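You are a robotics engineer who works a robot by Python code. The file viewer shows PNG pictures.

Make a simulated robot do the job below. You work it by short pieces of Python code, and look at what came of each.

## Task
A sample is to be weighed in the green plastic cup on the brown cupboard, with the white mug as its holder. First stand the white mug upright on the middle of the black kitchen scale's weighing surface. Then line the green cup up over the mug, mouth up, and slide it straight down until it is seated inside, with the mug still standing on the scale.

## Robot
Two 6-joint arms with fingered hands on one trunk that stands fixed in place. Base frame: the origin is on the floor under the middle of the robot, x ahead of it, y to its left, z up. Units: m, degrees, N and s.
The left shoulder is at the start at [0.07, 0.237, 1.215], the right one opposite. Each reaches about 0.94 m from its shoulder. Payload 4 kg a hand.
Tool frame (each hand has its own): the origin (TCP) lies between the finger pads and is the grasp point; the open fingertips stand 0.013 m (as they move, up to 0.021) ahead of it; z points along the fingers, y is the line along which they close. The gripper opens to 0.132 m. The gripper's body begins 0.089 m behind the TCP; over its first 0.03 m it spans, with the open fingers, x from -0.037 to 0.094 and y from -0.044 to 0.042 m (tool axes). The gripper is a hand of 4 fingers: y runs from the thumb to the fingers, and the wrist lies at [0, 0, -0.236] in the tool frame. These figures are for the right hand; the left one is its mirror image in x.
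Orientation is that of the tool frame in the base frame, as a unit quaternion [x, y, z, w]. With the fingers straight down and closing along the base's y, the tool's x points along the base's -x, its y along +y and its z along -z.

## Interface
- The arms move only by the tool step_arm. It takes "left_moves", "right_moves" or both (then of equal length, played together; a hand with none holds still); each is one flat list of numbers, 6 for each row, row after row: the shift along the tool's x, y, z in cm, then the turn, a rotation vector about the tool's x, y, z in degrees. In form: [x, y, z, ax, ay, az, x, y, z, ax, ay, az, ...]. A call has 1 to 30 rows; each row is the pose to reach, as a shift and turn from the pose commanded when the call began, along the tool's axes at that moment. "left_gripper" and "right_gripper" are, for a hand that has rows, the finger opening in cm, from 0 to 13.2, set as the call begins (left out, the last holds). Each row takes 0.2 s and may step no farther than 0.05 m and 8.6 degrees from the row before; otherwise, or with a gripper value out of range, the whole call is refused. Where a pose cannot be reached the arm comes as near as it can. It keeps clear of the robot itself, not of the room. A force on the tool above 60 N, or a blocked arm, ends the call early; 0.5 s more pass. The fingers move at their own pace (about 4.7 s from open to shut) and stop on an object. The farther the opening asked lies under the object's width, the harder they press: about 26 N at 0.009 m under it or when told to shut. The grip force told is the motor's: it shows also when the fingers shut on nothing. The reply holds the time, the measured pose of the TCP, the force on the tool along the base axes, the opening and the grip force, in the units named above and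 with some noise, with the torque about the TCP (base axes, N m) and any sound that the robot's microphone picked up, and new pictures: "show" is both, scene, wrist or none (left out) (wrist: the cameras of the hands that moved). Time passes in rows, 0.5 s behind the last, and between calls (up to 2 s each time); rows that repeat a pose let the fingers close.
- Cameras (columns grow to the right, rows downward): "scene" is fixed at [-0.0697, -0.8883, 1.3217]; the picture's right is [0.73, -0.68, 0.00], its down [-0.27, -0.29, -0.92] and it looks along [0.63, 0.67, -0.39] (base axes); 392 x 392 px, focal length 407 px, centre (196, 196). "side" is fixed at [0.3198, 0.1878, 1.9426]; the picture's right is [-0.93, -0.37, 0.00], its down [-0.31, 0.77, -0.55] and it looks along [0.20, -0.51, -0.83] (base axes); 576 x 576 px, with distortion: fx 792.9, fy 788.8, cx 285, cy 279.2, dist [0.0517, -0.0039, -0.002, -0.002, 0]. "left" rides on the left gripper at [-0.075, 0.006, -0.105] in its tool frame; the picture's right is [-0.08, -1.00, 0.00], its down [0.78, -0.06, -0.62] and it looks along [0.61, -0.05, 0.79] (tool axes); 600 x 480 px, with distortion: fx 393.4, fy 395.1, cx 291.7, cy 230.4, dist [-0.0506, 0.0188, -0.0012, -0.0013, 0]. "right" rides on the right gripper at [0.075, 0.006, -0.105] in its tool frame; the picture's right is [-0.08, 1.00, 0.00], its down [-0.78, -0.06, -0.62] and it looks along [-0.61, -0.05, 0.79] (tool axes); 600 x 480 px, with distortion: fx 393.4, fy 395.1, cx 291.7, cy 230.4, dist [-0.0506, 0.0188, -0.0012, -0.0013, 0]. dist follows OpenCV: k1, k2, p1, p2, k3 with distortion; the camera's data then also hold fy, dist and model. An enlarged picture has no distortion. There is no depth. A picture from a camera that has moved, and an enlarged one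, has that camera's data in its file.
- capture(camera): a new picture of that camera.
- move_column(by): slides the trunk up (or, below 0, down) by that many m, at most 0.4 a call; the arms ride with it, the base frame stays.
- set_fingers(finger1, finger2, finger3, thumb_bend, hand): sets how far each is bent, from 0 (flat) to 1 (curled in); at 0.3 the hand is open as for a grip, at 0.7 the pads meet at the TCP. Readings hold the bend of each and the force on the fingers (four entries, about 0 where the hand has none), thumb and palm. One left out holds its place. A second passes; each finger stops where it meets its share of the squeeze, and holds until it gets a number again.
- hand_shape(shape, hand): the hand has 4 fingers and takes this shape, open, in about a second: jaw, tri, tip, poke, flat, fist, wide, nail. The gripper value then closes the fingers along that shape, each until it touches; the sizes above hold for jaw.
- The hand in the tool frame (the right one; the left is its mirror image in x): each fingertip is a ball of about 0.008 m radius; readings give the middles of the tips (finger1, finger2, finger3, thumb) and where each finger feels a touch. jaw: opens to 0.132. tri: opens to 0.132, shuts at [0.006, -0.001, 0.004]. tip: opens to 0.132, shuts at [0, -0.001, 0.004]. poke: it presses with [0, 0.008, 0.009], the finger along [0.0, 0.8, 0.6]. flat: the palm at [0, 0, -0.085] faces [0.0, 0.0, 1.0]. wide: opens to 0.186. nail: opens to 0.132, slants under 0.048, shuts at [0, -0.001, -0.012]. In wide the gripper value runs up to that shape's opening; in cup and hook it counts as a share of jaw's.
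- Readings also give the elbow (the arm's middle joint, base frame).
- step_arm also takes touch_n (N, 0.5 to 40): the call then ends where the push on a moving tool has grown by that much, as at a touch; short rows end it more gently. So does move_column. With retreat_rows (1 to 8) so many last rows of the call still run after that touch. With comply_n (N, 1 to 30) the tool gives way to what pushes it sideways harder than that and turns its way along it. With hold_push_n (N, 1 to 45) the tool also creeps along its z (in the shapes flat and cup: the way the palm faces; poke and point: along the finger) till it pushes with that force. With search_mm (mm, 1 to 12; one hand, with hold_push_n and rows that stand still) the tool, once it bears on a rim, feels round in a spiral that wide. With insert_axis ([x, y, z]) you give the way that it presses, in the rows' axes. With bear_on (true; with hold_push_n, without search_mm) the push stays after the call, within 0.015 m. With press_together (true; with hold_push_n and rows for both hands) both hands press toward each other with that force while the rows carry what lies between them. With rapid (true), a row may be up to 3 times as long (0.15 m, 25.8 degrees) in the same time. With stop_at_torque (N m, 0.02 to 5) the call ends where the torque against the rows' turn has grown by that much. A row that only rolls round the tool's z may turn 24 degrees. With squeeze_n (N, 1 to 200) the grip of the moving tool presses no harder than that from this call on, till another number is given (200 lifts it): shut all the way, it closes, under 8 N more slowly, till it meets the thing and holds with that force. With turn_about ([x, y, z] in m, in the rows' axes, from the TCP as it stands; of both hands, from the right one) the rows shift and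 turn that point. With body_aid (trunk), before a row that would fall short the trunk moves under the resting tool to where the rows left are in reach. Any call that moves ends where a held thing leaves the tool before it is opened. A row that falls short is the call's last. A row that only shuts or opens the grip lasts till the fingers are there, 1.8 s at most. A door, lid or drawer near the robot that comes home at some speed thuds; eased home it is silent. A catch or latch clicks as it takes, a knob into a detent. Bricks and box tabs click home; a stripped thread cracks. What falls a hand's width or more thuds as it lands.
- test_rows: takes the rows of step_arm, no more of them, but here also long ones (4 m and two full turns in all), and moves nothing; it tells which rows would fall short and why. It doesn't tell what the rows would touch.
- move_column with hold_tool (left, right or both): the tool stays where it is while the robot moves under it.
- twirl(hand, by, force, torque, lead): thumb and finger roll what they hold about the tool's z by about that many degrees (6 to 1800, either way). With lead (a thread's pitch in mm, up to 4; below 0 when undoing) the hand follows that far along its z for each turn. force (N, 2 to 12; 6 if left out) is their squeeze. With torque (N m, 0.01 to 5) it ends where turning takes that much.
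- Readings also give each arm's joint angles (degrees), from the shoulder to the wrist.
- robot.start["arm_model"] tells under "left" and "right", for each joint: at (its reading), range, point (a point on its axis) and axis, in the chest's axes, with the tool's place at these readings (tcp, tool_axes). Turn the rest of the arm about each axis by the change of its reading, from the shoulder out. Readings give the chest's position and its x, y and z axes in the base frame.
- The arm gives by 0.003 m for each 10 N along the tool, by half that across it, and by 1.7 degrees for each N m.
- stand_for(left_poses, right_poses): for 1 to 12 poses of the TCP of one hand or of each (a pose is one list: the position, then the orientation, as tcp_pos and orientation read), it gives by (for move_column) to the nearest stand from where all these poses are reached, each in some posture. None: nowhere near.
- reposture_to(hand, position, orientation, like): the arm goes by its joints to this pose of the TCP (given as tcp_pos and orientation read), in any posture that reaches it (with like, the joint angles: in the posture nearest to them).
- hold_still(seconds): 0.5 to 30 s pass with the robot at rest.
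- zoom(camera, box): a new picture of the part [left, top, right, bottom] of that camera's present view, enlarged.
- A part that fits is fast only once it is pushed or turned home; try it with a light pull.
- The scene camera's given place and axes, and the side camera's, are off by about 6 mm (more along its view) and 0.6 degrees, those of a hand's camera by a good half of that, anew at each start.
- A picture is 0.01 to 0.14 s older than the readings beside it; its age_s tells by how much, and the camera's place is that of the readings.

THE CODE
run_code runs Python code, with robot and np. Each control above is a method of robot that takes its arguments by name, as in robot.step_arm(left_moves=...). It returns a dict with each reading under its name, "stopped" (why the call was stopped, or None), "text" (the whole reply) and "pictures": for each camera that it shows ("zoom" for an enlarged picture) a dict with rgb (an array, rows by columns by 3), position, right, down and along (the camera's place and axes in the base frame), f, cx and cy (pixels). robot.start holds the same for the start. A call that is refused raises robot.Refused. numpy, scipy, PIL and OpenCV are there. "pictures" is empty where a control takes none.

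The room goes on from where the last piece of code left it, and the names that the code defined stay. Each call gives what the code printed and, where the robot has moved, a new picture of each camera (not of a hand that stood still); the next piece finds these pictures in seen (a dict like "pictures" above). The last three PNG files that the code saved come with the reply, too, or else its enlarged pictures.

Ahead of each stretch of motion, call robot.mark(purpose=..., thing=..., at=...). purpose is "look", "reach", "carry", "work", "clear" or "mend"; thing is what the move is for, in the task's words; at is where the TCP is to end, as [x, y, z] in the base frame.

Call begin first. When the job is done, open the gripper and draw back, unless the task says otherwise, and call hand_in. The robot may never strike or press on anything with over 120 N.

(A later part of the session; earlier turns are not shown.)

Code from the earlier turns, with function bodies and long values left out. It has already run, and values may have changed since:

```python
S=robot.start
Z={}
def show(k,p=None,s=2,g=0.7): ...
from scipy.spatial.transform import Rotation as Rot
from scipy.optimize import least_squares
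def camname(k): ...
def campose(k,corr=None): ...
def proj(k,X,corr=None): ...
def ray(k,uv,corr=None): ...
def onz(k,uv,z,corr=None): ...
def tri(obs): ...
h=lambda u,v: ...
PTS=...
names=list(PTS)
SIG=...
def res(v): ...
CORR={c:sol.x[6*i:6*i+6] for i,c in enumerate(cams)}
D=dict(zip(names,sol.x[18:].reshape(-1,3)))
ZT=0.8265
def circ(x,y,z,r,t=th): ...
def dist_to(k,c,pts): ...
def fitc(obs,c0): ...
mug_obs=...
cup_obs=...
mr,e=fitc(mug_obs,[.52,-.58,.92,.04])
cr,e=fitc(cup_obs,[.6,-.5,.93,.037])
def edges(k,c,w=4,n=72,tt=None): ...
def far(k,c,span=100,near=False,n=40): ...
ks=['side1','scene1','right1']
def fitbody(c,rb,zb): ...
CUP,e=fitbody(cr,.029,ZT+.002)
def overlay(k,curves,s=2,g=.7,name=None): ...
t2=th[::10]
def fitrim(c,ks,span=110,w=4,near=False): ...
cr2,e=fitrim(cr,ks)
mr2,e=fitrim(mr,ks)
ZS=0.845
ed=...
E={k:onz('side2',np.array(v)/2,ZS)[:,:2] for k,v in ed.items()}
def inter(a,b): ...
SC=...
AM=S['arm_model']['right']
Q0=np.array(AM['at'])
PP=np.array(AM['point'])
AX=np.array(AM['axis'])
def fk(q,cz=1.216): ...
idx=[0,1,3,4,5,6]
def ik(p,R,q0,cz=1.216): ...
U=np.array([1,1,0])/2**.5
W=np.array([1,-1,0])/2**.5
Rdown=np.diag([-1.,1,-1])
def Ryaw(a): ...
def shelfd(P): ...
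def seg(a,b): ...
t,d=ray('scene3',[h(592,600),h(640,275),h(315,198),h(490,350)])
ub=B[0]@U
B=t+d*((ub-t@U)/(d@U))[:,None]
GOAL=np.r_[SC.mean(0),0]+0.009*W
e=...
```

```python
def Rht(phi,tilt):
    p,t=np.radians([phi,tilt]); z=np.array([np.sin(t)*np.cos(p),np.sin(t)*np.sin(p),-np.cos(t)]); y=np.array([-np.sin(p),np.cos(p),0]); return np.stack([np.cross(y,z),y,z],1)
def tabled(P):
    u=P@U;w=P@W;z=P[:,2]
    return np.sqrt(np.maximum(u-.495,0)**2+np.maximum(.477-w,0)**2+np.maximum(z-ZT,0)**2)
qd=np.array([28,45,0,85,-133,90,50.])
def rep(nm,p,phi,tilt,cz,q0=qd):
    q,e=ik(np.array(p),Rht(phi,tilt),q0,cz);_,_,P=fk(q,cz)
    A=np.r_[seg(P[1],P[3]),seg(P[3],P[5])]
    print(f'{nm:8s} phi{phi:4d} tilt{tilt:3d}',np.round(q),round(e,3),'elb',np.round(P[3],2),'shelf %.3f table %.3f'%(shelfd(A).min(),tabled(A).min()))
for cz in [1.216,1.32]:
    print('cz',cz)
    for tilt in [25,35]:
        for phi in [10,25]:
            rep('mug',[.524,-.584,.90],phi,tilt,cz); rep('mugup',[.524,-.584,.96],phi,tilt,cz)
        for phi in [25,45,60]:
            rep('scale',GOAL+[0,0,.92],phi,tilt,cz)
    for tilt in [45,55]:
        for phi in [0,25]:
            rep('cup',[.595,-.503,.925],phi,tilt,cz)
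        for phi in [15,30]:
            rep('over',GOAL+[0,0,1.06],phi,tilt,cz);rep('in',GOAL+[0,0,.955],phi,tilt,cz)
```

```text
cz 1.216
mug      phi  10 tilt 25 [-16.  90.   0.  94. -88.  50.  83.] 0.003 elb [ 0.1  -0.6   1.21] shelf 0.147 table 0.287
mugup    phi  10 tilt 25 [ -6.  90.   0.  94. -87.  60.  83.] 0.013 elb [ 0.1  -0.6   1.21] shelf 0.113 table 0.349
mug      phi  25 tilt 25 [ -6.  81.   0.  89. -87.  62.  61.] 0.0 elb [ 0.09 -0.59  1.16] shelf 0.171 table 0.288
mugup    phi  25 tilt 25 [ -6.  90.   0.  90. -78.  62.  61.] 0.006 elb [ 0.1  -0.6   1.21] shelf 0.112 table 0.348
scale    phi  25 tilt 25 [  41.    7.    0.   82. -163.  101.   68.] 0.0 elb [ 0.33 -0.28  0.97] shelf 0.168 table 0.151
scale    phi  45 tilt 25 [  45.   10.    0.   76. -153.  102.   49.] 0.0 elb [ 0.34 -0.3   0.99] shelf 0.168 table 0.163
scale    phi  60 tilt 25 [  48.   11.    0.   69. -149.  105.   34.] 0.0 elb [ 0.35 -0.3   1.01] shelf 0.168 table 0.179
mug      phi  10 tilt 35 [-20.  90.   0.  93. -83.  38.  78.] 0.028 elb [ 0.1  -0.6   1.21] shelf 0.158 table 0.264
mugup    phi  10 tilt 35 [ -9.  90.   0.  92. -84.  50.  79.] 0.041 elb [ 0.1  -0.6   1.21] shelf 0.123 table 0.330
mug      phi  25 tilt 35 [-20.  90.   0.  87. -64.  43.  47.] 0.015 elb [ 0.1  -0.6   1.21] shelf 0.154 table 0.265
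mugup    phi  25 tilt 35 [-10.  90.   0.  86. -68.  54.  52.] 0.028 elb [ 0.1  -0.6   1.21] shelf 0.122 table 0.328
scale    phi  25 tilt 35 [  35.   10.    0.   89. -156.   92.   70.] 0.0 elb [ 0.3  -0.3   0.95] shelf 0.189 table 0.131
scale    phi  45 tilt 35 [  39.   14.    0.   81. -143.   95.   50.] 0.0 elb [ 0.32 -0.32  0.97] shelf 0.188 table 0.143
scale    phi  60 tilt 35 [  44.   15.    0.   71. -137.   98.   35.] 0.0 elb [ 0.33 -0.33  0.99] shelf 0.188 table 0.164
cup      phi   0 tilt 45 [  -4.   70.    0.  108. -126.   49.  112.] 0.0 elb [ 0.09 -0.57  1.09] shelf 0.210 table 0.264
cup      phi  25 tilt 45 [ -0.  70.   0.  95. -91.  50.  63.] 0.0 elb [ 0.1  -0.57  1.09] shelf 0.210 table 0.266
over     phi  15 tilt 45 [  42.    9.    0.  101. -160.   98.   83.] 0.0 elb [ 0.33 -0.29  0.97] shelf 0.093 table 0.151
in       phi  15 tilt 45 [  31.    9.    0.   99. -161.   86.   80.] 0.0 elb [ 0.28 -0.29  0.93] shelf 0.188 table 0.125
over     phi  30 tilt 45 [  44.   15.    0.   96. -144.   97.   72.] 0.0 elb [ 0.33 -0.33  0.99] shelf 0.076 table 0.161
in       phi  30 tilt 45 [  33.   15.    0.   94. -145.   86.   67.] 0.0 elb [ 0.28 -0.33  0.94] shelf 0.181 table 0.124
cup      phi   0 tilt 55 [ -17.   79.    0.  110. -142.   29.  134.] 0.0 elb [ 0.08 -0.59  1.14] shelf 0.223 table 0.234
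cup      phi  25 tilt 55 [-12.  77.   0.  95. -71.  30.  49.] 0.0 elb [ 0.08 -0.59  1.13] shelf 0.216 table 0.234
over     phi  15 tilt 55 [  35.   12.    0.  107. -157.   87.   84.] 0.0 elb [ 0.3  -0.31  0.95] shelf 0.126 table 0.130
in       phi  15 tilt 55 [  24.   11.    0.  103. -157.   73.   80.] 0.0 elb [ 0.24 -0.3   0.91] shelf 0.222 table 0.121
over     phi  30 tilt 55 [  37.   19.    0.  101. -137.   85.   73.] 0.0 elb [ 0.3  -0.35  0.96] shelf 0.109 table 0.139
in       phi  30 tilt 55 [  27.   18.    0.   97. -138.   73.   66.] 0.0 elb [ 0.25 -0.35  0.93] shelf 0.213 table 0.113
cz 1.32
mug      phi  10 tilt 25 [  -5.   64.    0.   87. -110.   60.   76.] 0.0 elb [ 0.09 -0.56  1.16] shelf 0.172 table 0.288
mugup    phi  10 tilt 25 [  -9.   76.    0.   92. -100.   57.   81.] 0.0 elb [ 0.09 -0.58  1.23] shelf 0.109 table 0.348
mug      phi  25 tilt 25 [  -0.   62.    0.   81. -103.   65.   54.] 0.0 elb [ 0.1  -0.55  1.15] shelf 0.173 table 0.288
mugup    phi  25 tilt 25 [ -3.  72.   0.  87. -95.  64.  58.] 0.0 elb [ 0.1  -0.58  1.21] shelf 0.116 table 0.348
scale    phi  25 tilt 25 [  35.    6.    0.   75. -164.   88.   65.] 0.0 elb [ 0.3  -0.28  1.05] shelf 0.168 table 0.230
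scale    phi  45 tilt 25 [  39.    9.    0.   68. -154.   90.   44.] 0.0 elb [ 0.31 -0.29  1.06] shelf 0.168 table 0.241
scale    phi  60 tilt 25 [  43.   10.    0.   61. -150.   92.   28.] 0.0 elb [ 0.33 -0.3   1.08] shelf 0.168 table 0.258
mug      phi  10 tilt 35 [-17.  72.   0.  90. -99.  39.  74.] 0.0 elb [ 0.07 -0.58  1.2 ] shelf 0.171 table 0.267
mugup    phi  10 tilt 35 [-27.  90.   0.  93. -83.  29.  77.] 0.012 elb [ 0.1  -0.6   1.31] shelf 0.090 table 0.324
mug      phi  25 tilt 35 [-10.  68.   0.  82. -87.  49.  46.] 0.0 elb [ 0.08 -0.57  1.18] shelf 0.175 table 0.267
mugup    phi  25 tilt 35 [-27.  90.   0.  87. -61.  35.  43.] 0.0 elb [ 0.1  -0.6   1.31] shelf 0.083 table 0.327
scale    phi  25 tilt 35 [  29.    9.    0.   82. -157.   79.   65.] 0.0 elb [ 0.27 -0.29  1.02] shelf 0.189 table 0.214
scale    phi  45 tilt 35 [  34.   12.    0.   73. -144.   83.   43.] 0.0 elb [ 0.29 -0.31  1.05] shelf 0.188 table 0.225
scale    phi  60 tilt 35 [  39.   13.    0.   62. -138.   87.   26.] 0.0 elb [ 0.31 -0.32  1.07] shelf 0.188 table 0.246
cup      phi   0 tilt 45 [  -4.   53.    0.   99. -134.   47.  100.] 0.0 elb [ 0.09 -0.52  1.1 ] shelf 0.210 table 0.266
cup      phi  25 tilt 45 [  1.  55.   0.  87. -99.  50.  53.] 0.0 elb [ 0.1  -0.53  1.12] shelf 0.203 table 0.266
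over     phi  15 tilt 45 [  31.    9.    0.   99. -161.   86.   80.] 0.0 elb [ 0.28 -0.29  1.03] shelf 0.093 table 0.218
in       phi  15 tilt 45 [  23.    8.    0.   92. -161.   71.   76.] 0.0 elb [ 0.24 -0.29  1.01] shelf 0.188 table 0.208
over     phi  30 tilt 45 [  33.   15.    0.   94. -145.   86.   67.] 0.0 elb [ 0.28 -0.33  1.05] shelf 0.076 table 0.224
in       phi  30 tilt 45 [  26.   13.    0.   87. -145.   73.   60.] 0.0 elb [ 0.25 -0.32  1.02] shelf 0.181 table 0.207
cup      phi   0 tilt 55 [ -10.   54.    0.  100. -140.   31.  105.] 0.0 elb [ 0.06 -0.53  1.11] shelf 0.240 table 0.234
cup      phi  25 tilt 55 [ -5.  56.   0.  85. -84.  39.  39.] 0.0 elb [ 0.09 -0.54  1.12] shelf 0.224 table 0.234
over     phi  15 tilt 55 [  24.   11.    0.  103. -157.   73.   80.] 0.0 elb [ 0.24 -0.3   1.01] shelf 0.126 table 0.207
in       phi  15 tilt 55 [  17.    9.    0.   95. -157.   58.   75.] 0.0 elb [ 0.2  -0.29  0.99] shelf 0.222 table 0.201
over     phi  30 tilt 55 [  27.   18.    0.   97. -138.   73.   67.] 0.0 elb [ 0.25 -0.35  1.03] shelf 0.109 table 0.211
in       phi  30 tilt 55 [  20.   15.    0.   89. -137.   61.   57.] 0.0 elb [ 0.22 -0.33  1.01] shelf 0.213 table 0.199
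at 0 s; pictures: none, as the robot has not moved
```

```python
cz=1.216
for tilt in [15,20]:
    for phi in [30,40]:
        rep('mug',[.522,-.586,.90],phi,tilt,cz); rep('mugup',[.515,-.59,.965],phi,tilt,cz)
    for phi in [50,65,80]:
        rep('scale',GOAL+[0,0,.92],phi,tilt,cz);rep('scaleup',GOAL+[0,0,.955],phi,tilt,cz)
for tilt in [40,45]:
    for phi in [10,20]:
        rep('cup',[.587,-.505,.93],phi,tilt,cz);rep('cupup',[.587,-.505,.965],phi,tilt,cz)
        rep('over',GOAL+[-.008,0,1.055],phi,tilt,cz)
for p in ([.40,-.46,.99],[.43,-.49,.985],[.45,-.51,.98]):
    q1,e=ik(np.array(p),Rht(30,18),qd); print(p,np.round(q1),e)
    for s in np.linspace(0,1,9):
        a,R,P=fk(Q0+(q1-Q0)*s);A=np.r_[seg(P[1],P[3]),seg(P[3],P[5]),seg(P[5],a)]
        print('  ',np.round(a,3),np.round(R[:,2],2),'wrist',np.round(P[5],3),'shelf %.3f'%shelfd(A).min())
pose=lambda p,R:list(map(float,p))+list(map(float,Rot.from_matrix(R).as_quat()))
print(robot.stand_for(right_poses=[pose([.43,-.49,.985],Rht(30,18)),pose([.515,-.59,.965],Rht(35,18)),pose([.522,-.586,.90],Rht(35,18)),pose(GOAL+[0,0,.92],Rht(60,18)),pose(GOAL+[0,0,.955],Rht(60,18)),pose([.587,-.505,.93],Rht(15,45)),pose([.587,-.505,.965],Rht(15,45)),pose(GOAL+[-.008,0,1.055],Rht(17,45)),pose(GOAL+[-.008,0,.955],Rht(17,45))])['text'])
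```

```text
mug      phi  30 tilt 15 [  13.   65.    0.   85. -107.   89.   56.] 0.0 elb [ 0.13 -0.56  1.08] shelf 0.174 table 0.250
mugup    phi  30 tilt 15 [  16.   71.    0.   87. -101.   92.   59.] 0.0 elb [ 0.13 -0.58  1.12] shelf 0.109 table 0.289
mug      phi  40 tilt 15 [  16.   63.    0.   82. -108.   92.   44.] 0.0 elb [ 0.14 -0.56  1.07] shelf 0.174 table 0.243
mugup    phi  40 tilt 15 [  19.   69.    0.   85. -102.   96.   47.] 0.0 elb [ 0.14 -0.57  1.1 ] shelf 0.109 table 0.277
scale    phi  50 tilt 15 [  51.    6.    0.   67. -163.  108.   42.] 0.0 elb [ 0.37 -0.27  1.01] shelf 0.154 table 0.190
scaleup  phi  50 tilt 15 [  53.    6.    0.   68. -163.  112.   43.] 0.0 elb [ 0.37 -0.28  1.03] shelf 0.119 table 0.204
scale    phi  65 tilt 15 [  53.    7.    0.   62. -161.  109.   27.] 0.0 elb [ 0.37 -0.28  1.03] shelf 0.154 table 0.203
scaleup  phi  65 tilt 15 [  56.    7.    0.   63. -160.  113.   28.] 0.0 elb [ 0.38 -0.28  1.04] shelf 0.119 table 0.217
scale    phi  80 tilt 15 [  56.    7.    0.   56. -160.  110.   12.] 0.0 elb [ 0.38 -0.28  1.05] shelf 0.154 table 0.219
scaleup  phi  80 tilt 15 [  59.    7.    0.   57. -160.  114.   13.] 0.0 elb [ 0.39 -0.28  1.06] shelf 0.119 table 0.233
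mug      phi  30 tilt 20 [  6.  71.   0.  86. -98.  78.  56.] 0.0 elb [ 0.11 -0.58  1.1 ] shelf 0.180 table 0.277
mugup    phi  30 tilt 20 [  4.  82.   0.  89. -88.  77.  58.] 0.0 elb [ 0.1  -0.59  1.17] shelf 0.115 table 0.341
mug      phi  40 tilt 20 [ 11.  68.   0.  83. -99.  84.  43.] 0.0 elb [ 0.13 -0.57  1.09] shelf 0.180 table 0.262
mugup    phi  40 tilt 20 [ 12.  75.   0.  85. -92.  86.  46.] 0.0 elb [ 0.12 -0.58  1.13] shelf 0.115 table 0.306
scale    phi  50 tilt 20 [  48.    8.    0.   71. -157.  106.   43.] 0.0 elb [ 0.36 -0.29  1.  ] shelf 0.160 table 0.178
scaleup  phi  50 tilt 20 [  51.    8.    0.   72. -157.  110.   45.] 0.0 elb [ 0.37 -0.29  1.02] shelf 0.125 table 0.192
scale    phi  65 tilt 20 [  52.    9.    0.   64. -154.  108.   28.] 0.0 elb [ 0.37 -0.29  1.02] shelf 0.160 table 0.194
scaleup  phi  65 tilt 20 [  54.    9.    0.   65. -154.  111.   29.] 0.0 elb [ 0.38 -0.29  1.03] shelf 0.125 table 0.208
scale    phi  80 tilt 20 [  56.    9.    0.   56. -153.  109.   12.] 0.0 elb [ 0.38 -0.29  1.04] shelf 0.160 table 0.216
scaleup  phi  80 tilt 20 [  58.    9.    0.   58. -153.  113.   14.] 0.0 elb [ 0.39 -0.29  1.06] shelf 0.125 table 0.229
cup      phi  10 tilt 40 [  -2.   72.    0.  103. -110.   52.   94.] 0.0 elb [ 0.1  -0.58  1.11] shelf 0.191 table 0.280
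cupup    phi  10 tilt 40 [  -2.   78.    0.  105. -105.   52.   96.] 0.0 elb [ 0.1  -0.59  1.14] shelf 0.156 table 0.317
over     phi  10 tilt 40 [  43.    6.    0.  101. -167.  104.   85.] 0.0 elb [ 0.34 -0.28  0.98] shelf 0.092 table 0.158
cup      phi  20 tilt 40 [  0.  71.   0.  99. -99.  54.  75.] 0.0 elb [ 0.1  -0.58  1.1 ] shelf 0.191 table 0.276
cupup    phi  20 tilt 40 [  1.  76.   0. 100. -95.  54.  77.] 0.0 elb [ 0.1  -0.59  1.13] shelf 0.156 table 0.306
over     phi  20 tilt 40 [  44.   10.    0.   99. -156.  103.   79.] 0.0 elb [ 0.34 -0.3   0.98] shelf 0.078 table 0.160
cup      phi  10 tilt 45 [ -12.   81.    0.  105. -107.   36.   98.] 0.0 elb [ 0.09 -0.59  1.16] shelf 0.190 table 0.271
cupup    phi  10 tilt 45 [ -13.   90.    0.  106. -101.   33.  101.] 0.006 elb [ 0.1  -0.6   1.21] shelf 0.147 table 0.306
over     phi  10 tilt 45 [  40.    7.    0.  104. -166.   99.   86.] 0.0 elb [ 0.32 -0.28  0.96] shelf 0.108 table 0.146
cup      phi  20 tilt 45 [ -8.  78.   0. 100. -91.  40.  74.] 0.0 elb [ 0.09 -0.59  1.14] shelf 0.192 table 0.271
cupup    phi  20 tilt 45 [-13.  90.   0. 101. -81.  33.  74.] 0.003 elb [ 0.1  -0.6   1.21] shelf 0.143 table 0.306
over     phi  20 tilt 45 [  41.   12.    0.  102. -154.   98.   80.] 0.0 elb [ 0.32 -0.31  0.97] shelf 0.093 table 0.147
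[0.4, -0.46, 0.99] [  1.  90.   0. 118. -88.  81.  88.] 0.06951191265440688
   [ 0.226 -0.338  1.2  ] [ 0. -0. -1.] wrist [ 0.226 -0.338  1.436] shelf 0.253
   [ 0.263 -0.343  1.192] [ 0.03  0.04 -1.  ] wrist [ 0.257 -0.352  1.428] shelf 0.224
   [ 0.3   -0.349  1.179] [ 0.05  0.07 -1.  ] wrist [ 0.287 -0.366  1.414] shelf 0.193
   [ 0.335 -0.358  1.16 ] [ 0.08  0.1  -0.99] wrist [ 0.317 -0.382  1.395] shelf 0.161
   [ 0.367 -0.369  1.137] [ 0.1   0.12 -0.99] wrist [ 0.345 -0.397  1.37 ] shelf 0.130
   [ 0.396 -0.382  1.108] [ 0.11  0.13 -0.98] wrist [ 0.369 -0.413  1.34 ] shelf 0.101
   [ 0.421 -0.399  1.074] [ 0.13  0.13 -0.98] wrist [ 0.39  -0.43   1.306] shelf 0.074
   [ 0.439 -0.418  1.034] [ 0.14  0.12 -0.98] wrist [ 0.407 -0.446  1.267] shelf 0.062
   [ 0.451 -0.439  0.991] [ 0.14  0.1  -0.98] wrist [ 0.418 -0.463  1.224] shelf 0.084
[0.43, -0.49, 0.985] [ -0.  90.   0. 110. -86.  79.  79.] 0.05456240739407623
   [ 0.226 -0.338  1.2  ] [ 0. -0. -1.] wrist [ 0.226 -0.338  1.436] shelf 0.253
   [ 0.267 -0.343  1.195] [ 0.03  0.06 -1.  ] wrist [ 0.26  -0.356  1.431] shelf 0.220
   [ 0.308 -0.351  1.185] [ 0.06  0.11 -0.99] wrist [ 0.293 -0.376  1.419] shelf 0.184
   [ 0.348 -0.362  1.168] [ 0.09  0.14 -0.99] wrist [ 0.326 -0.396  1.401] shelf 0.146
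   [ 0.384 -0.378  1.145] [ 0.12  0.17 -0.98] wrist [ 0.357 -0.418  1.376] shelf 0.108
   [ 0.417 -0.397  1.114] [ 0.14  0.18 -0.97] wrist [ 0.384 -0.44   1.344] shelf 0.072
   [ 0.443 -0.421  1.077] [ 0.15  0.18 -0.97] wrist [ 0.407 -0.463  1.307] shelf 0.039
   [ 0.462 -0.449  1.034] [ 0.16  0.16 -0.97] wrist [ 0.424 -0.487  1.264] shelf 0.040
   [ 0.472 -0.479  0.985] [ 0.16  0.13 -0.98] wrist [ 0.433 -0.51   1.216] shelf 0.086
[0.45, -0.51, 0.98] [ -1.  90.   0. 105. -85.  76.  74.] 0.04229610644860814
   [ 0.226 -0.338  1.2  ] [ 0. -0. -1.] wrist [ 0.226 -0.338  1.436] shelf 0.253
   [ 0.27  -0.343  1.197] [ 0.04  0.07 -1.  ] wrist [ 0.261 -0.359  1.433] shelf 0.218
   [ 0.313 -0.351  1.188] [ 0.07  0.13 -0.99] wrist [ 0.297 -0.381  1.422] shelf 0.178
   [ 0.356 -0.365  1.172] [ 0.1   0.17 -0.98] wrist [ 0.332 -0.405  1.404] shelf 0.137
   [ 0.395 -0.383  1.149] [ 0.13  0.2  -0.97] wrist [ 0.364 -0.43   1.378] shelf 0.095
   [ 0.429 -0.407  1.117] [ 0.16  0.21 -0.97] wrist [ 0.392 -0.456  1.345] shelf 0.054
   [ 0.457 -0.435  1.078] [ 0.18  0.2  -0.96] wrist [ 0.415 -0.483  1.305] shelf 0.019
   [ 0.475 -0.468  1.031] [ 0.19  0.18 -0.97] wrist [ 0.431 -0.511  1.259] shelf 0.043
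   [ 0.483 -0.504  0.979] [ 0.19  0.14 -0.97] wrist [ 0.439 -0.538  1.209] shelf 0.092
by: None
at 0 s; pictures: scene, side
```

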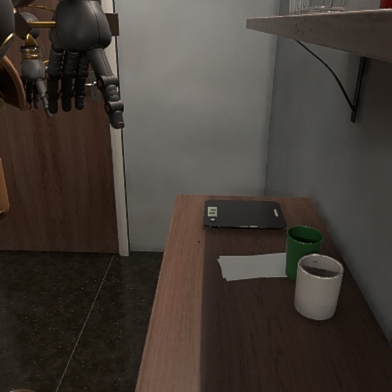

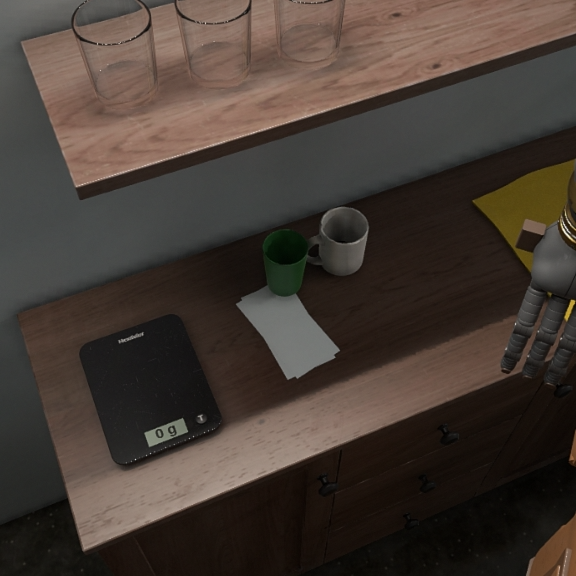

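```python
cand={'mid':pose([.48,-.37,.97],Rht(30,15)),'mugup':pose([.515,-.59,.965],Rht(35,18)),'mug':pose([.522,-.586,.90],Rht(35,18)),'sc':pose(GOAL+[0,0,.92],Rht(60,18)),'scup':pose(GOAL+[0,0,.955],Rht(60,18)),
 'sc25':pose(GOAL+[0,0,.92],Rht(50,25)),'scup25':pose(GOAL+[0,0,.955],Rht(50,25)),'mug25':pose([.52,-.586,.90],Rht(35,25)),'mugup25':pose([.515,-.59,.965],Rht(35,25)),
 'cup':pose([.587,-.505,.93],Rht(15,45)),'cupup':pose([.587,-.505,.965],Rht(15,45)),'over':pose(GOAL+[-.008,0,1.055],Rht(20,45)),'in':pose(GOAL+[-.008,0,.955],Rht(20,45))}
for k,v in cand.items(): print(k,robot.stand_for(right_poses=[v])['text'])
print(robot.stand_for(right_poses=[cand[k] for k in ['mid','mugup25','mug25','sc25','scup25','cup','cupup','over','in']])['text'])
for cz in [1.216,1.32]:
  for p,phi,tilt in (([.48,-.37,.97],30,15),([.47,-.40,.96],10,18),([.46,-.38,.96],20,15),([.50,-.36,.97],30,22)):
    q1,e=ik(np.array(p),Rht(phi,tilt),qd,cz); out=[]
    for s in np.linspace(0,1,21):
        a,R,P=fk(Q0+(q1-Q0)*s,cz);A=np.r_[seg(P[1],P[3]),seg(P[3],P[5]),seg(P[5],a)]
        out.append(shelfd(A).min())
    print(cz,p,np.round(q1),round(e,4),'min shelf',round(min(out),3),'wrist',P[5])
```

```text
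mid by: 0.0
mugup by: 0.0
mug by: 0.0
sc by: 0.0
scup by: 0.0
sc25 by: 0.0
scup25 by: 0.0
mug25 by: 0.0
mugup25 by: 0.1
cup by: 0.0
cupup by: 0.1
over by: 0.0
in by: 0.0
by: 0.1
1.216 [0.48, -0.37, 0.97] [  17.   54.    0.  122. -113.  108.   91.] 0.0 min shelf 0.092 wrist [ 0.4269 -0.4006  1.1982]
1.216 [0.47, -0.4, 0.96] [   3.   74.    0.  126. -109.   86.  115.] 0.0 min shelf 0.108 wrist [ 0.398  -0.4126  1.1847]
1.216 [0.46, -0.38, 0.96] [   8.   65.    0.  126. -109.   97.  104.] 0.0 min shelf 0.11 wrist [ 0.4024 -0.4009  1.1882]
1.216 [0.5, -0.36, 0.97] [  14.   56.    0.  122. -112.   98.   91.] 0.0 min shelf 0.094 wrist [ 0.4233 -0.4042  1.1891]
1.32 [0.48, -0.37, 0.97] [   5.   47.    0.  119. -125.   98.   83.] 0.0 min shelf 0.07 wrist [ 0.4269 -0.4006  1.1982]
1.32 [0.47, -0.4, 0.96] [  -5.   59.    0.  122. -125.   84.  107.] 0.0 min shelf 0.082 wrist [ 0.398  -0.4126  1.1847]
1.32 [0.46, -0.38, 0.96] [  -2.   54.    0.  122. -124.   91.   96.] 0.0 min shelf 0.086 wrist [ 0.4024 -0.4009  1.1882]
1.32 [0.5, -0.36, 0.97] [   3.   49.    0.  118. -124.   89.   83.] 0.0 min shelf 0.07 wrist [ 0.4233 -0.4043  1.1891]
at 0 s; pictures: scene, side
```

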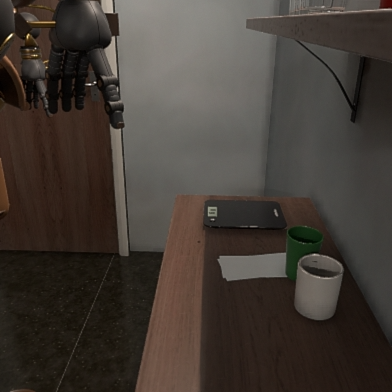

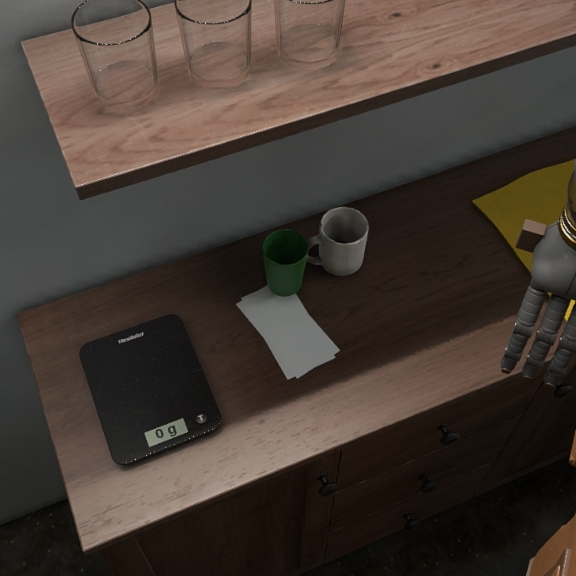

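```python
CZ=1.336
for p,phi,tilt in (([.45,-.40,.96],10,22),([.44,-.40,.95],10,22),([.45,-.38,.955],20,22),([.43,-.38,.955],15,22),([.44,-.37,.96],20,24),([.42,-.37,.96],15,22)):
    q1,e=ik(np.array(p),Rht(phi,tilt),qd,CZ); out=[];dev=[]
    for s in np.linspace(0,1,21):
        a,R,P=fk(Q0+(q1-Q0)*s,CZ);A=np.r_[seg(P[1],P[3]),seg(P[3],P[5]),seg(P[5],a)]
        out.append(shelfd(A).min())
    print(p,np.round(q1),round(e,4),'min shelf',round(min(out),3),'wrist',P[5])
for tilt in [22]:
    rep('mug',[.522,-.586,.90],35,tilt,CZ); rep('mugup',[.51,-.59,.965],35,tilt,CZ)
    for phi in [45,55]:
        rep('scale',GOAL+[0,0,.92],phi,tilt,CZ);rep('scaleup',GOAL+[0,0,.985],phi,tilt,CZ)
for tilt in [50]:
    for phi in [20]:
        rep('cup',[.587,-.505,.93],phi,tilt,CZ);rep('cupup',[.587,-.505,.975],phi,tilt,CZ)
        rep('over',GOAL+[-.008,0,1.055],phi,tilt,CZ);rep('in',GOAL+[-.008,0,.955],phi,tilt,CZ)
from scipy.interpolate import PchipInterpolator, CubicSpline
CMD={'p':None,'R':None}; LAST={'r':S}
def setcmd(p,R): CMD['p']=np.array(p,float);CMD['R']=np.array(R)
def meas(r=None):
    r=r or LAST['r']; return np.array(r['right_tcp_pos']),Rot.from_quat(r['right_orientation']).as_matrix()
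def path(wps,n,ease=True):
    P=np.array([CMD['p']]+[w[0] for w in wps]);R0=Rot.from_matrix(CMD['R'])
    V=np.array([np.zeros(3)]+[(R0.inv()*Rot.from_matrix(w[1])).as_rotvec() for w in wps])
    d=np.maximum(np.linalg.norm(np.diff(P,axis=0),axis=1),0.2*np.linalg.norm(np.diff(V,axis=0),axis=1));s=np.r_[0,np.cumsum(d)];s/=s[-1]
    f=PchipInterpolator(s,np.c_[P,V]);t=np.arange(1,n+1)/n
    if ease: t=0.25*t+0.75*(0.5-0.5*np.cos(np.pi*t))
    return [(x[:3],(R0*Rot.from_rotvec(x[3:])).as_matrix()) for x in f(t)]
def rows(ps):
    o=[]
    for p,R in ps: o+=list(100*CMD['R'].T@(p-CMD['p']))+list(np.degrees(Rot.from_matrix(CMD['R'].T@R).as_rotvec()))
    return [float(x) for x in o]
def check(ps,every=3):
    q=np.array(LAST['r']['right_joint angles']);cz=LAST['r']['chest position'][2];pp=CMD['p'];Rp=CMD['R']
    for i,(p,R) in enumerate(ps):
        q,e=ik(p,R,q,cz);_,_,P=fk(q,cz);A=np.r_[seg(P[1],P[3]),seg(P[3],P[5])]
        if i%every==0 or i==len(ps)-1 or e>1e-4: print(i,np.round(p,3),np.round(q),'e%.3f shelf %.3f table %.3f step %.3f %.1f'%(e,shelfd(A).min(),tabled(A).min(),np.linalg.norm(p-pp),np.degrees(Rot.from_matrix(Rp.T@R).magnitude())))
        pp=p;Rp=R
    print(robot.test_rows(right_moves=rows(ps))['text'])
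def brief(r):
    LAST['r']=r
    print('stopped',r['stopped']);print('\n'.join(l for l in r['text'].split('\n') if not l.startswith(('left','chest axes'))))
def go(ps,**kw):
    r=robot.step_arm(right_moves=rows(ps),**kw)
    if r['stopped']: setcmd(*meas(r))
    else: setcmd(*ps[-1])
    brief(r); p,R=meas(r); print('err mm',1000*(p-CMD['p']),'deg',np.degrees(Rot.from_matrix(R@CMD['R'].T).as_rotvec()))
    return r
```

```text
[0.45, -0.4, 0.96] [ -38.  107.    0.  125. -125.   35.  142.] 0.0 min shelf 0.098 wrist [ 0.3628 -0.4153  1.1791]
[0.44, -0.4, 0.95] [ -38.  103.    0.  126. -127.   37.  141.] 0.0 min shelf 0.102 wrist [ 0.3528 -0.4153  1.1691]
[0.45, -0.38, 0.955] [ -16.   66.    0.  125. -123.   68.  102.] 0.0 min shelf 0.098 wrist [ 0.3667 -0.4102  1.1741]
[0.43, -0.38, 0.955] [ -25.   79.    0.  129. -124.   57.  118.] 0.0 min shelf 0.115 wrist [ 0.3444 -0.4029  1.1741]
[0.44, -0.37, 0.96] [ -22.   75.    0.  128. -123.   59.  110.] 0.0 min shelf 0.112 wrist [ 0.3496 -0.4028  1.1758]
[0.42, -0.37, 0.96] [ -31.   90.    0.  131. -126.   49.  129.] 0.0003 min shelf 0.125 wrist [ 0.3347 -0.3926  1.179 ]
mug      phi  35 tilt 22 [   6.   57.    0.   75. -107.   74.   40.] 0.0 elb [ 0.12 -0.54  1.15] shelf 0.172 table 0.293
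mugup    phi  35 tilt 22 [  1.  69.   0.  83. -96.  72.  45.] 0.0 elb [ 0.1  -0.57  1.21] shelf 0.109 table 0.358
scale    phi  45 tilt 22 [  40.    8.    0.   65. -158.   90.   44.] 0.0 elb [ 0.32 -0.28  1.08] shelf 0.163 table 0.261
scaleup  phi  45 tilt 22 [  43.    8.    0.   71. -157.   98.   47.] 0.0 elb [ 0.33 -0.29  1.1 ] shelf 0.098 table 0.272
scale    phi  55 tilt 22 [  42.    8.    0.   60. -155.   91.   33.] 0.0 elb [ 0.33 -0.29  1.09] shelf 0.163 table 0.270
scaleup  phi  55 tilt 22 [  45.    9.    0.   67. -154.   99.   36.] 0.0 elb [ 0.34 -0.29  1.11] shelf 0.098 table 0.282
cup      phi  20 tilt 50 [ -6.  57.   0.  89. -97.  38.  55.] 0.0 elb [ 0.08 -0.54  1.14] shelf 0.206 table 0.255
cupup    phi  20 tilt 50 [ -9.  65.   0.  94. -95.  36.  62.] 0.0 elb [ 0.08 -0.56  1.18] shelf 0.162 table 0.300
over     phi  20 tilt 50 [  25.   13.    0.  101. -153.   77.   76.] 0.0 elb [ 0.25 -0.31  1.03] shelf 0.109 table 0.221
in       phi  20 tilt 50 [  19.   11.    0.   92. -152.   64.   70.] 0.0 elb [ 0.21 -0.3   1.01] shelf 0.202 table 0.215
at 0 s; pictures: none, as the robot has not moved
```

```python
p1=np.array([.47,-.39,.96]);R1=Rht(15,18)
q1,e=ik(p1,R1,qd,1.216);out=[]
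for s in np.linspace(0,1,21):
    a,R,P=fk(Q0+(q1-Q0)*s);out.append(shelfd(np.r_[seg(P[1],P[3]),seg(P[3],P[5]),seg(P[5],a)]).min())
print(q1,e,min(out),ik(p1,R1,q1,1.316))
assert e<1e-4 and min(out)>0.1 and q1[1]<78
robot.mark(purpose='reach',thing='white mug',at=[0.521,-0.586,0.90])
r=robot.reposture_to(hand='right',position=p1.tolist(),orientation=Rot.from_matrix(R1).as_quat().tolist(),like=q1.tolist())
brief(r);setcmd(p1,R1)
if not r['stopped'] and r['right_joint angles'][1]<80:
    r=robot.move_column(by=0.10,hold_tool='right');brief(r)
```

```text
[   4.9757   70.7972    0.      126.1066 -108.9182   88.3148  109.4972] 3.397076983750066e-10 0.10904989398208294 (array([  -3.7912,   57.5729,    0.    ,  121.971 , -123.9167,   85.5354,  102.0312]), np.float64(1.880080915691484e-09))
stopped None
time_s: 3.0
right_tcp_pos: [0.4704, -0.3889, 0.9593]
right_orientation: [-0.127, 0.979, 0.021, 0.156]
right_wrist_force: [0.2, 0.3, 0.1]
right_wrist_torque: [0.02, 0.02, 0.0]
right_grip_width: 0.1317
right_gripper_force: 0.1
right_shape: jaw
right_bend: [0.3, 0.3, 0.3, 0.3]
right_finger forces: [0.0, 0.0, 0.1, 0.0, 0.0, 0.0]
right_fingertips: [[0.0226, 0.0736, 0.0056], [0.0003, 0.0751, 0.0052], [-0.0231, 0.0745, 0.0049], [0.0014, -0.0748, 0.0045]]
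right_joint angles: [5.0, 71.2, 0.0, 126.2, -108.6, 88.1, 109.7]
right_elbow: [0.1105, -0.5747, 1.1013]
trunk travel left (down, up): [-0.698, 0.242]
chest position: [0.0007, -0.0009, 1.2157]
stopped None
time_s: 5.0
right_tcp_pos: [0.4702, -0.389, 0.9588]
right_orientation: [-0.127, 0.979, 0.021, 0.156]
right_wrist_force: [-0.1, 0.4, -0.6]
right_wrist_torque: [0.03, 0.0, 0.01]
right_grip_width: 0.1317
right_gripper_force: 0.1
right_shape: jaw
right_bend: [0.3, 0.3, 0.3, 0.3]
right_finger forces: [0.0, 0.1, 0.1, 0.1, 0.0, 0.0]
right_fingertips: [[0.0226, 0.0736, 0.0056], [0.0003, 0.0751, 0.0052], [-0.0231, 0.0745, 0.0049], [0.0014, -0.0748, 0.0045]]
right_joint angles: [-3.9, 58.0, 0.0, 122.1, -123.6, 85.4, 102.4]
right_elbow: [0.0896, -0.5432, 1.1228]
trunk travel left (down, up): [-0.798, 0.142]
chest position: [0.0001, -0.0014, 1.3139]
at 5 s; pictures: scene, right, left, side
```

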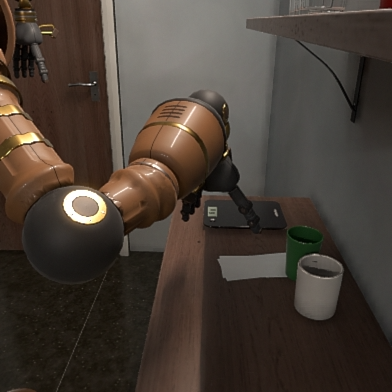

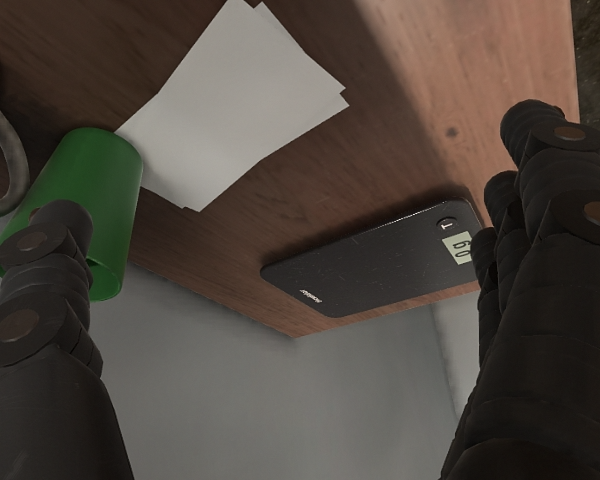

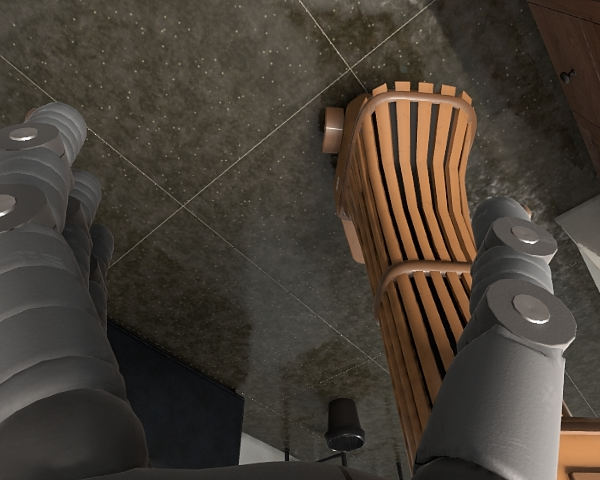

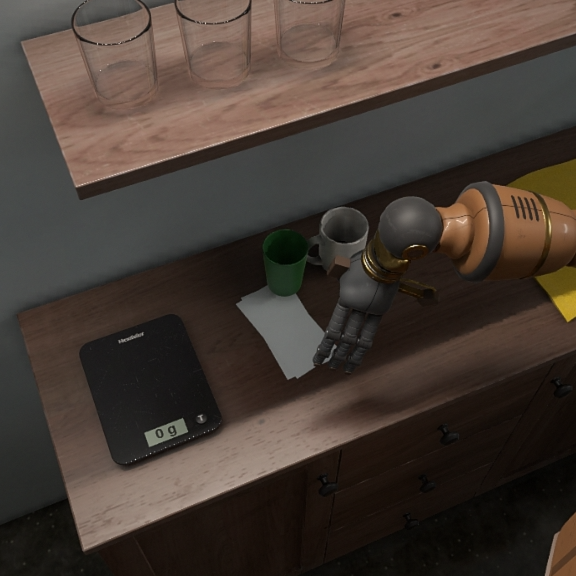

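```python
Z['rightB0']=seen['right']
Z['rightB1']=robot.zoom(camera='right',box=[100,0,375,220])['pictures']['zoom']
Z['rightB2']=robot.zoom(camera='right',box=[250,165,490,357])['pictures']['zoom']
show('rightB1');show('rightB2')
for k in ['rightB0','rightB1','rightB2']: print(Z[k]['position'],Z[k]['along'])
for n in names: print(n,2*proj('rightB1',D[n])[0],2*proj('rightB2',D[n])[0])
```

```text
[ 0.3686 -0.4121  1.0366] [ 0.8115  0.1675 -0.5598]
[ 0.3686 -0.4121  1.0366] [ 0.8115  0.1675 -0.5598]
[ 0.3686 -0.4121  1.0366] [ 0.8115  0.1675 -0.5598]
dTL [1571.3195 1153.3765] [1050.1979  499.2159]
dTR [1497.1576 1044.6773] [964.9883 374.3241]
dBR [1611.327  1008.3402] [1096.1652  332.574 ]
dBL [1673.9192 1122.1965] [1168.0815  463.3911]
T [1518.4911  985.1488] [989.4998 305.9279]
hex [ 930.8548 1287.6433] [314.3255 653.4839]
cb [ 857.936  1467.6276] [230.5441 860.2798]
cf [2150.4645 1140.4969] [1715.616   484.4177]
p1 [611.1315 -26.12  ] [ -53.0259 -855.9861]
p2 [735.2675  18.3058] [  89.6022 -804.9424]
p3 [1090.3403  394.8895] [ 497.5689 -372.2603]
p4 [1105.3245  472.0298] [ 514.7853 -283.6286]
p5 [453.2665 928.1473] [-234.4076  240.4351]
p6 [380.3617 913.5075] [-318.1727  223.6145]
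shelf [2405.4281 6219.2244] [2008.5607 6319.7055]
at 5 s; pictures: rightB1.png, rightB2.png
```

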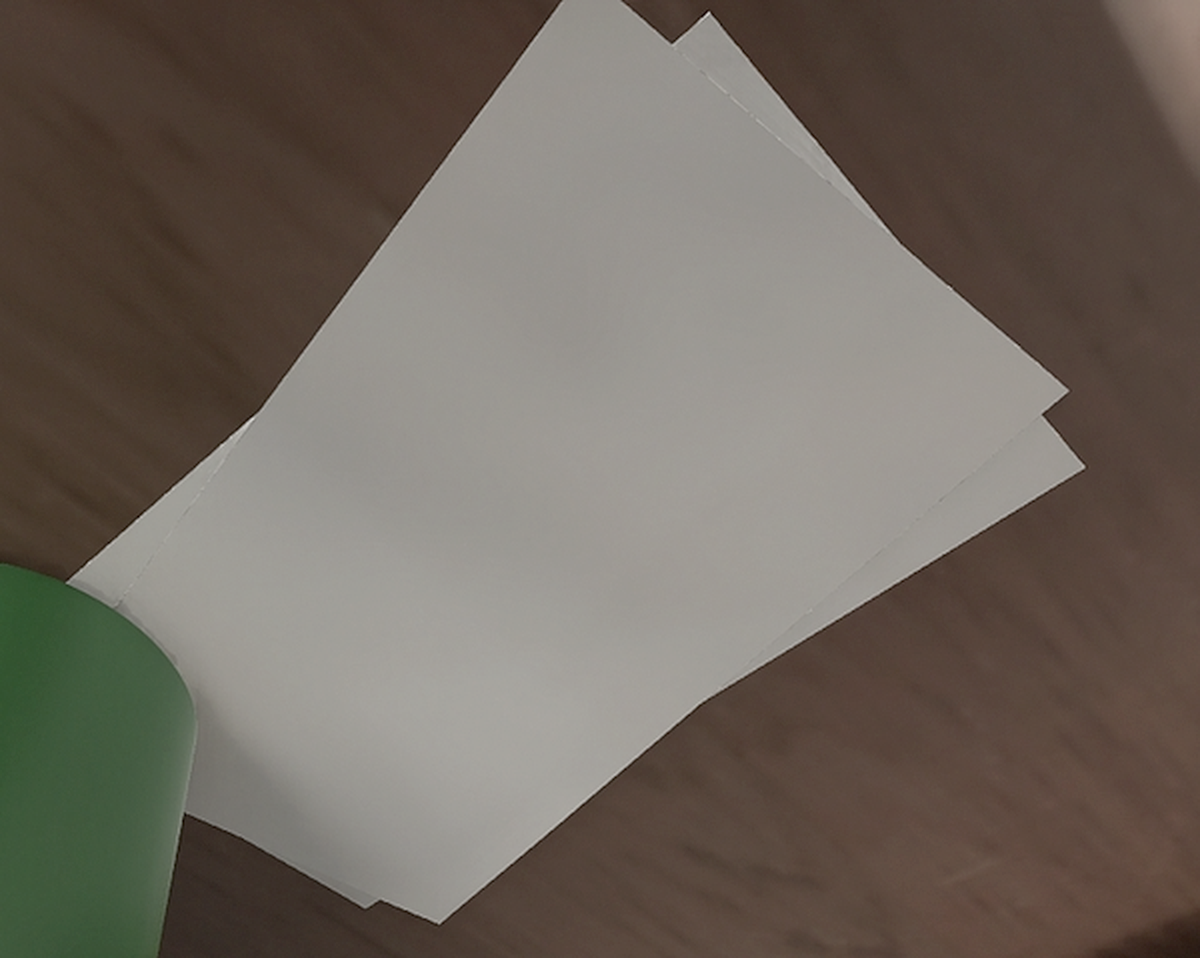

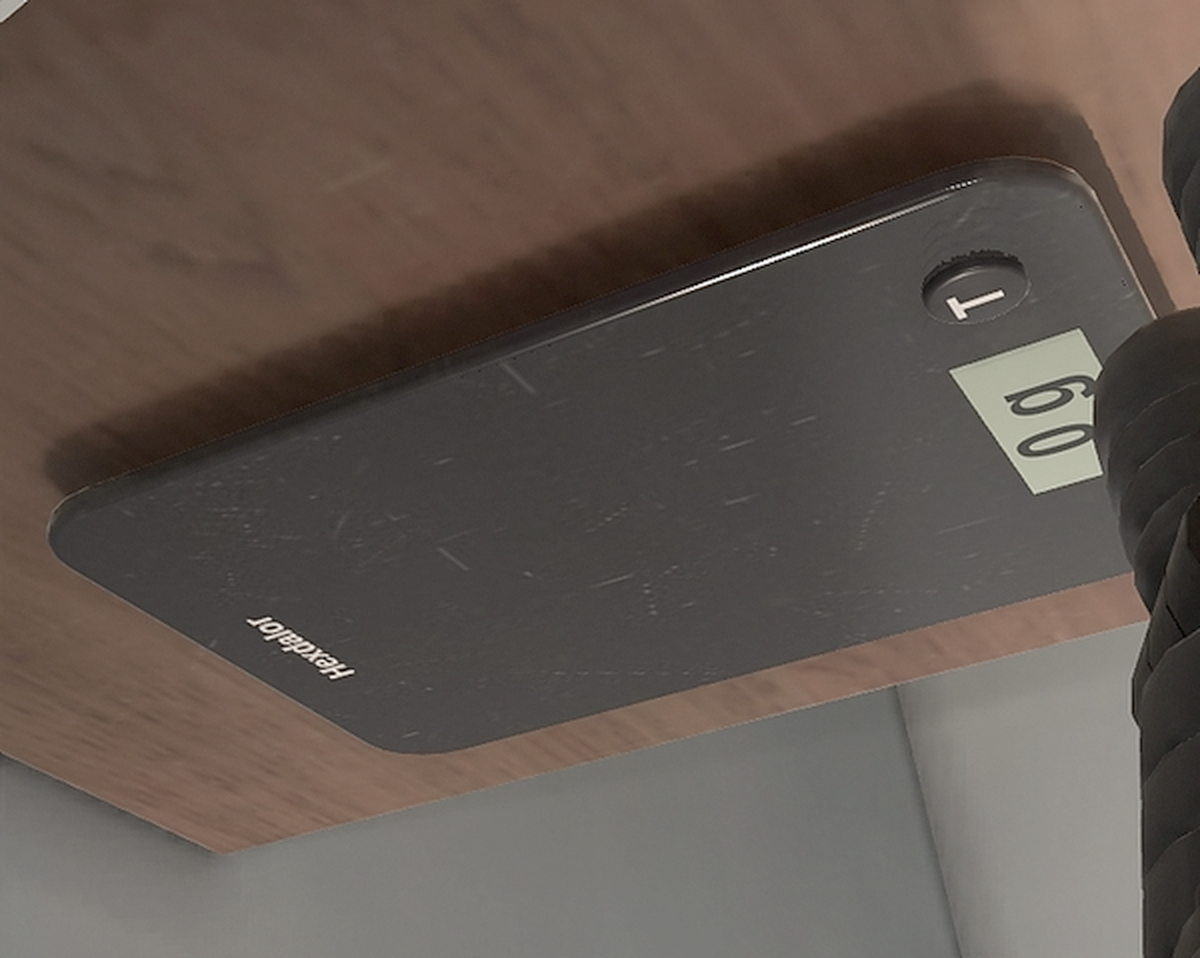

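```python
for n,o in {'p2':('rightB1',h(709,12)),'p3':('rightB1',h(1069,390)),'p4':('rightB1',h(1085,467)),'p5':('rightB1',h(439,924)),'p6':('rightB1',h(366,909)),
 'dTL':('rightB2',h(1035,494)),'dTR':('rightB2',h(949,370)),'dBR':('rightB2',h(1080,328)),'T':('rightB2',h(975,301)),'hex':('rightB2',h(301,648)),'cb':('rightB2',h(221,855))}.items(): PTS[n].append(o)
def view(k): return 'v'+(k[5] if k[5].isalpha() else 'A') if k.startswith('right') else None
def campose(k,corr=None):
    p=Z[k]; corr=corr or CORR; c=corr[camname(k)]+corr.get(view(k),0)
    R=np.stack([p['right'],p['down'],p['along']],1)
    U_,_,Vt=np.linalg.svd(R); R=U_@Vt
    return np.array(p['position'])+R@c[:3], R@Rot.from_rotvec(c[3:]).as_matrix()
def bundle(views):
    global CORR,D
    cams=['side','scene','right']+views;names=list(PTS);nc=6*len(cams)
    for v in views: SIG[v]=np.r_[[.0005]*3,[np.radians(.08)]*3]
    def res(v):
        corr={c:v[6*i:6*i+6] for i,c in enumerate(cams)}
        X=v[nc:].reshape(-1,3); r=[]
        for c in cams: r+=list(corr[c]/SIG[c])
        for n,x in zip(names,X):
            for k,uv in PTS[n]:
                r+=list((proj(k,x,corr)[0]-uv)/(1.0 if k.endswith('0') or n in('hex','T','cb') else 0.6))
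        Dd=dict(zip(names,X))
        for g,s in ((['dTL','dTR','dBR','dBL','hex'],.0004),(['p1','p2','p3','p4','p5','p6','cb','cf'],.0008)):
            zz=np.array([Dd[a][2] for a in g]); r+=list((zz-zz.mean())/s)
        return np.array(r)
    sol=least_squares(res,np.r_[np.zeros(nc),np.array([tri(PTS[n]) for n in names]).ravel()],x_scale=0.01)
    CORR={c:sol.x[6*i:6*i+6] for i,c in enumerate(cams)};print(CORR,sol.cost)
    D=dict(zip(names,sol.x[nc:].reshape(-1,3)))
    sd=np.sqrt(np.diag(np.linalg.inv(sol.jac.T@sol.jac)))[nc:].reshape(-1,3)
    for i,n in enumerate(names): print(n,D[n],sd[i])
bundle(['vA','vB'])
cr2,e=fitrim(fitc(cup_obs,cr)[0],ks);print('cup',cr2,e)
mr2,e=fitrim(fitc(mug_obs,mr)[0],ks);print('mug',mr2,e)
ZS=np.mean([D[n][2] for n in ['dTL','dTR','dBR','dBL','hex']]);ZT=np.mean([D[n][2] for n in ['p2','p4','p6','cb','cf']])-.0005
E={k:onz('side2',np.array(v)/2,ZS)[:,:2] for k,v in ed.items()}
SC=np.array([inter(E['left'],E['back']),inter(E['back'],E['right']),inter(E['right'],E['front']),inter(E['front'],E['left'])]);print(SC.mean(0),ZS,ZT)
RM=Rht(35,22)
GM=np.r_[mr2[:2],mr2[2]-0.028]; pM=GM-0.012*RM[:,2]
pre=np.r_[pM[:2]-0.018*np.array([np.cos(np.radians(35)),np.sin(np.radians(35))]),0.957]
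ps=path([(np.array([.488,-.51,.968]),Rht(26,20)),(pre,RM)],11);check(ps,2)
```

```text
{'side': array([-0.0001, -0.0042,  0.001 ,  0.0042, -0.0013,  0.0001]), 'scene': array([ 0.0018,  0.0011,  0.0004,  0.0021,  0.0034, -0.0092]), 'right': array([ 0.0015, -0.0004,  0.0011, -0.0006, -0.0012,  0.0042]), 'vA': array([-0.0002,  0.    , -0.0001,  0.0001, -0.0003,  0.0006]), 'vB': array([ 0.0003, -0.0001,  0.0001, -0.0002,  0.0002, -0.0001])} 13.731696933855385
dTL [ 0.6865 -0.1688  0.8431] [0.0023 0.002  0.0024]
dTR [ 0.6442 -0.2111  0.8428] [0.0022 0.0019 0.0024]
dBR [ 0.6274 -0.1942  0.8429] [0.0022 0.0019 0.0024]
dBL [ 0.6698 -0.152   0.8428] [0.0023 0.002  0.0024]
T [ 0.619  -0.2205  0.8453] [0.0022 0.0019 0.0024]
hex [ 0.7808 -0.3053  0.8429] [0.0025 0.0021 0.0024]
cb [ 0.9811 -0.2856  0.8249] [0.0034 0.0024 0.0026]
cf [0.6905 0.0093 0.8241] [0.0026 0.0024 0.0026]
p1 [ 0.4669 -0.4157  0.8252] [0.0022 0.0019 0.0024]
p2 [ 0.4696 -0.4009  0.8248] [0.0022 0.0019 0.0024]
p3 [ 0.5124 -0.3431  0.8259] [0.0021 0.0019 0.0024]
p4 [ 0.5259 -0.3363  0.8249] [0.0021 0.0019 0.0024]
p5 [ 0.6578 -0.4342  0.8253] [0.0024 0.0021 0.0025]
p6 [ 0.655  -0.4488  0.8251] [0.0024 0.0021 0.0025]
shelf [ 0.7102 -0.2218  1.3296] [0.0022 0.0022 0.002 ]
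cup [ 0.5976 -0.5064  0.9241  0.0368] 1.0365202680436414
mug [ 0.5266 -0.5866  0.9184  0.04  ] 0.5112972290532245
[ 0.718  -0.2417] 0.8429125590965899 0.8242629224466149
0 [ 0.471 -0.398  0.961] [  -5.   61.    0.  121. -121.   83.  102.] e0.000 shelf 0.139 table 0.314 step 0.008 0.7
2 [ 0.475 -0.432  0.965] [  -9.   72.    0.  117. -112.   71.   97.] e0.000 shelf 0.122 table 0.365 step 0.020 1.8
4 [ 0.483 -0.482  0.968] [-20.  90.   0. 109. -95.  52.  86.] e0.001 shelf 0.091 table 0.366 step 0.027 2.5
5 [ 0.488 -0.509  0.968] [-20.  90.   0. 104. -90.  52.  76.] e0.003 shelf 0.083 table 0.365 step 0.028 2.6
6 [ 0.493 -0.535  0.967] [-20.  90.   0.  99. -84.  51.  66.] e0.001 shelf 0.076 table 0.364 step 0.027 2.6
8 [ 0.503 -0.578  0.961] [-35. 104.   0.  88. -56.  39.  42.] e0.000 shelf 0.037 table 0.357 step 0.020 2.0
10 [ 0.508 -0.6    0.957] [-42. 109.   0.  82. -40.  38.  27.] e0.000 shelf 0.023 table 0.352 step 0.008 0.8
right hand would fall short: row 5, 6, 7 (row 5: the arm can't take that pose from this posture; short by 0.009 m and 1.0 degrees; another posture of the arm reaches the last pose; with body_aid the robot looks for a place from which the rows are in reach)
right fingertips at the last pose, as now bent (base frame): [[0.45, -0.55, 0.944], [0.467, -0.538, 0.952], [0.485, -0.526, 0.961], [0.552, -0.66, 0.953]]
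at 5 s; pictures: scene, side
```

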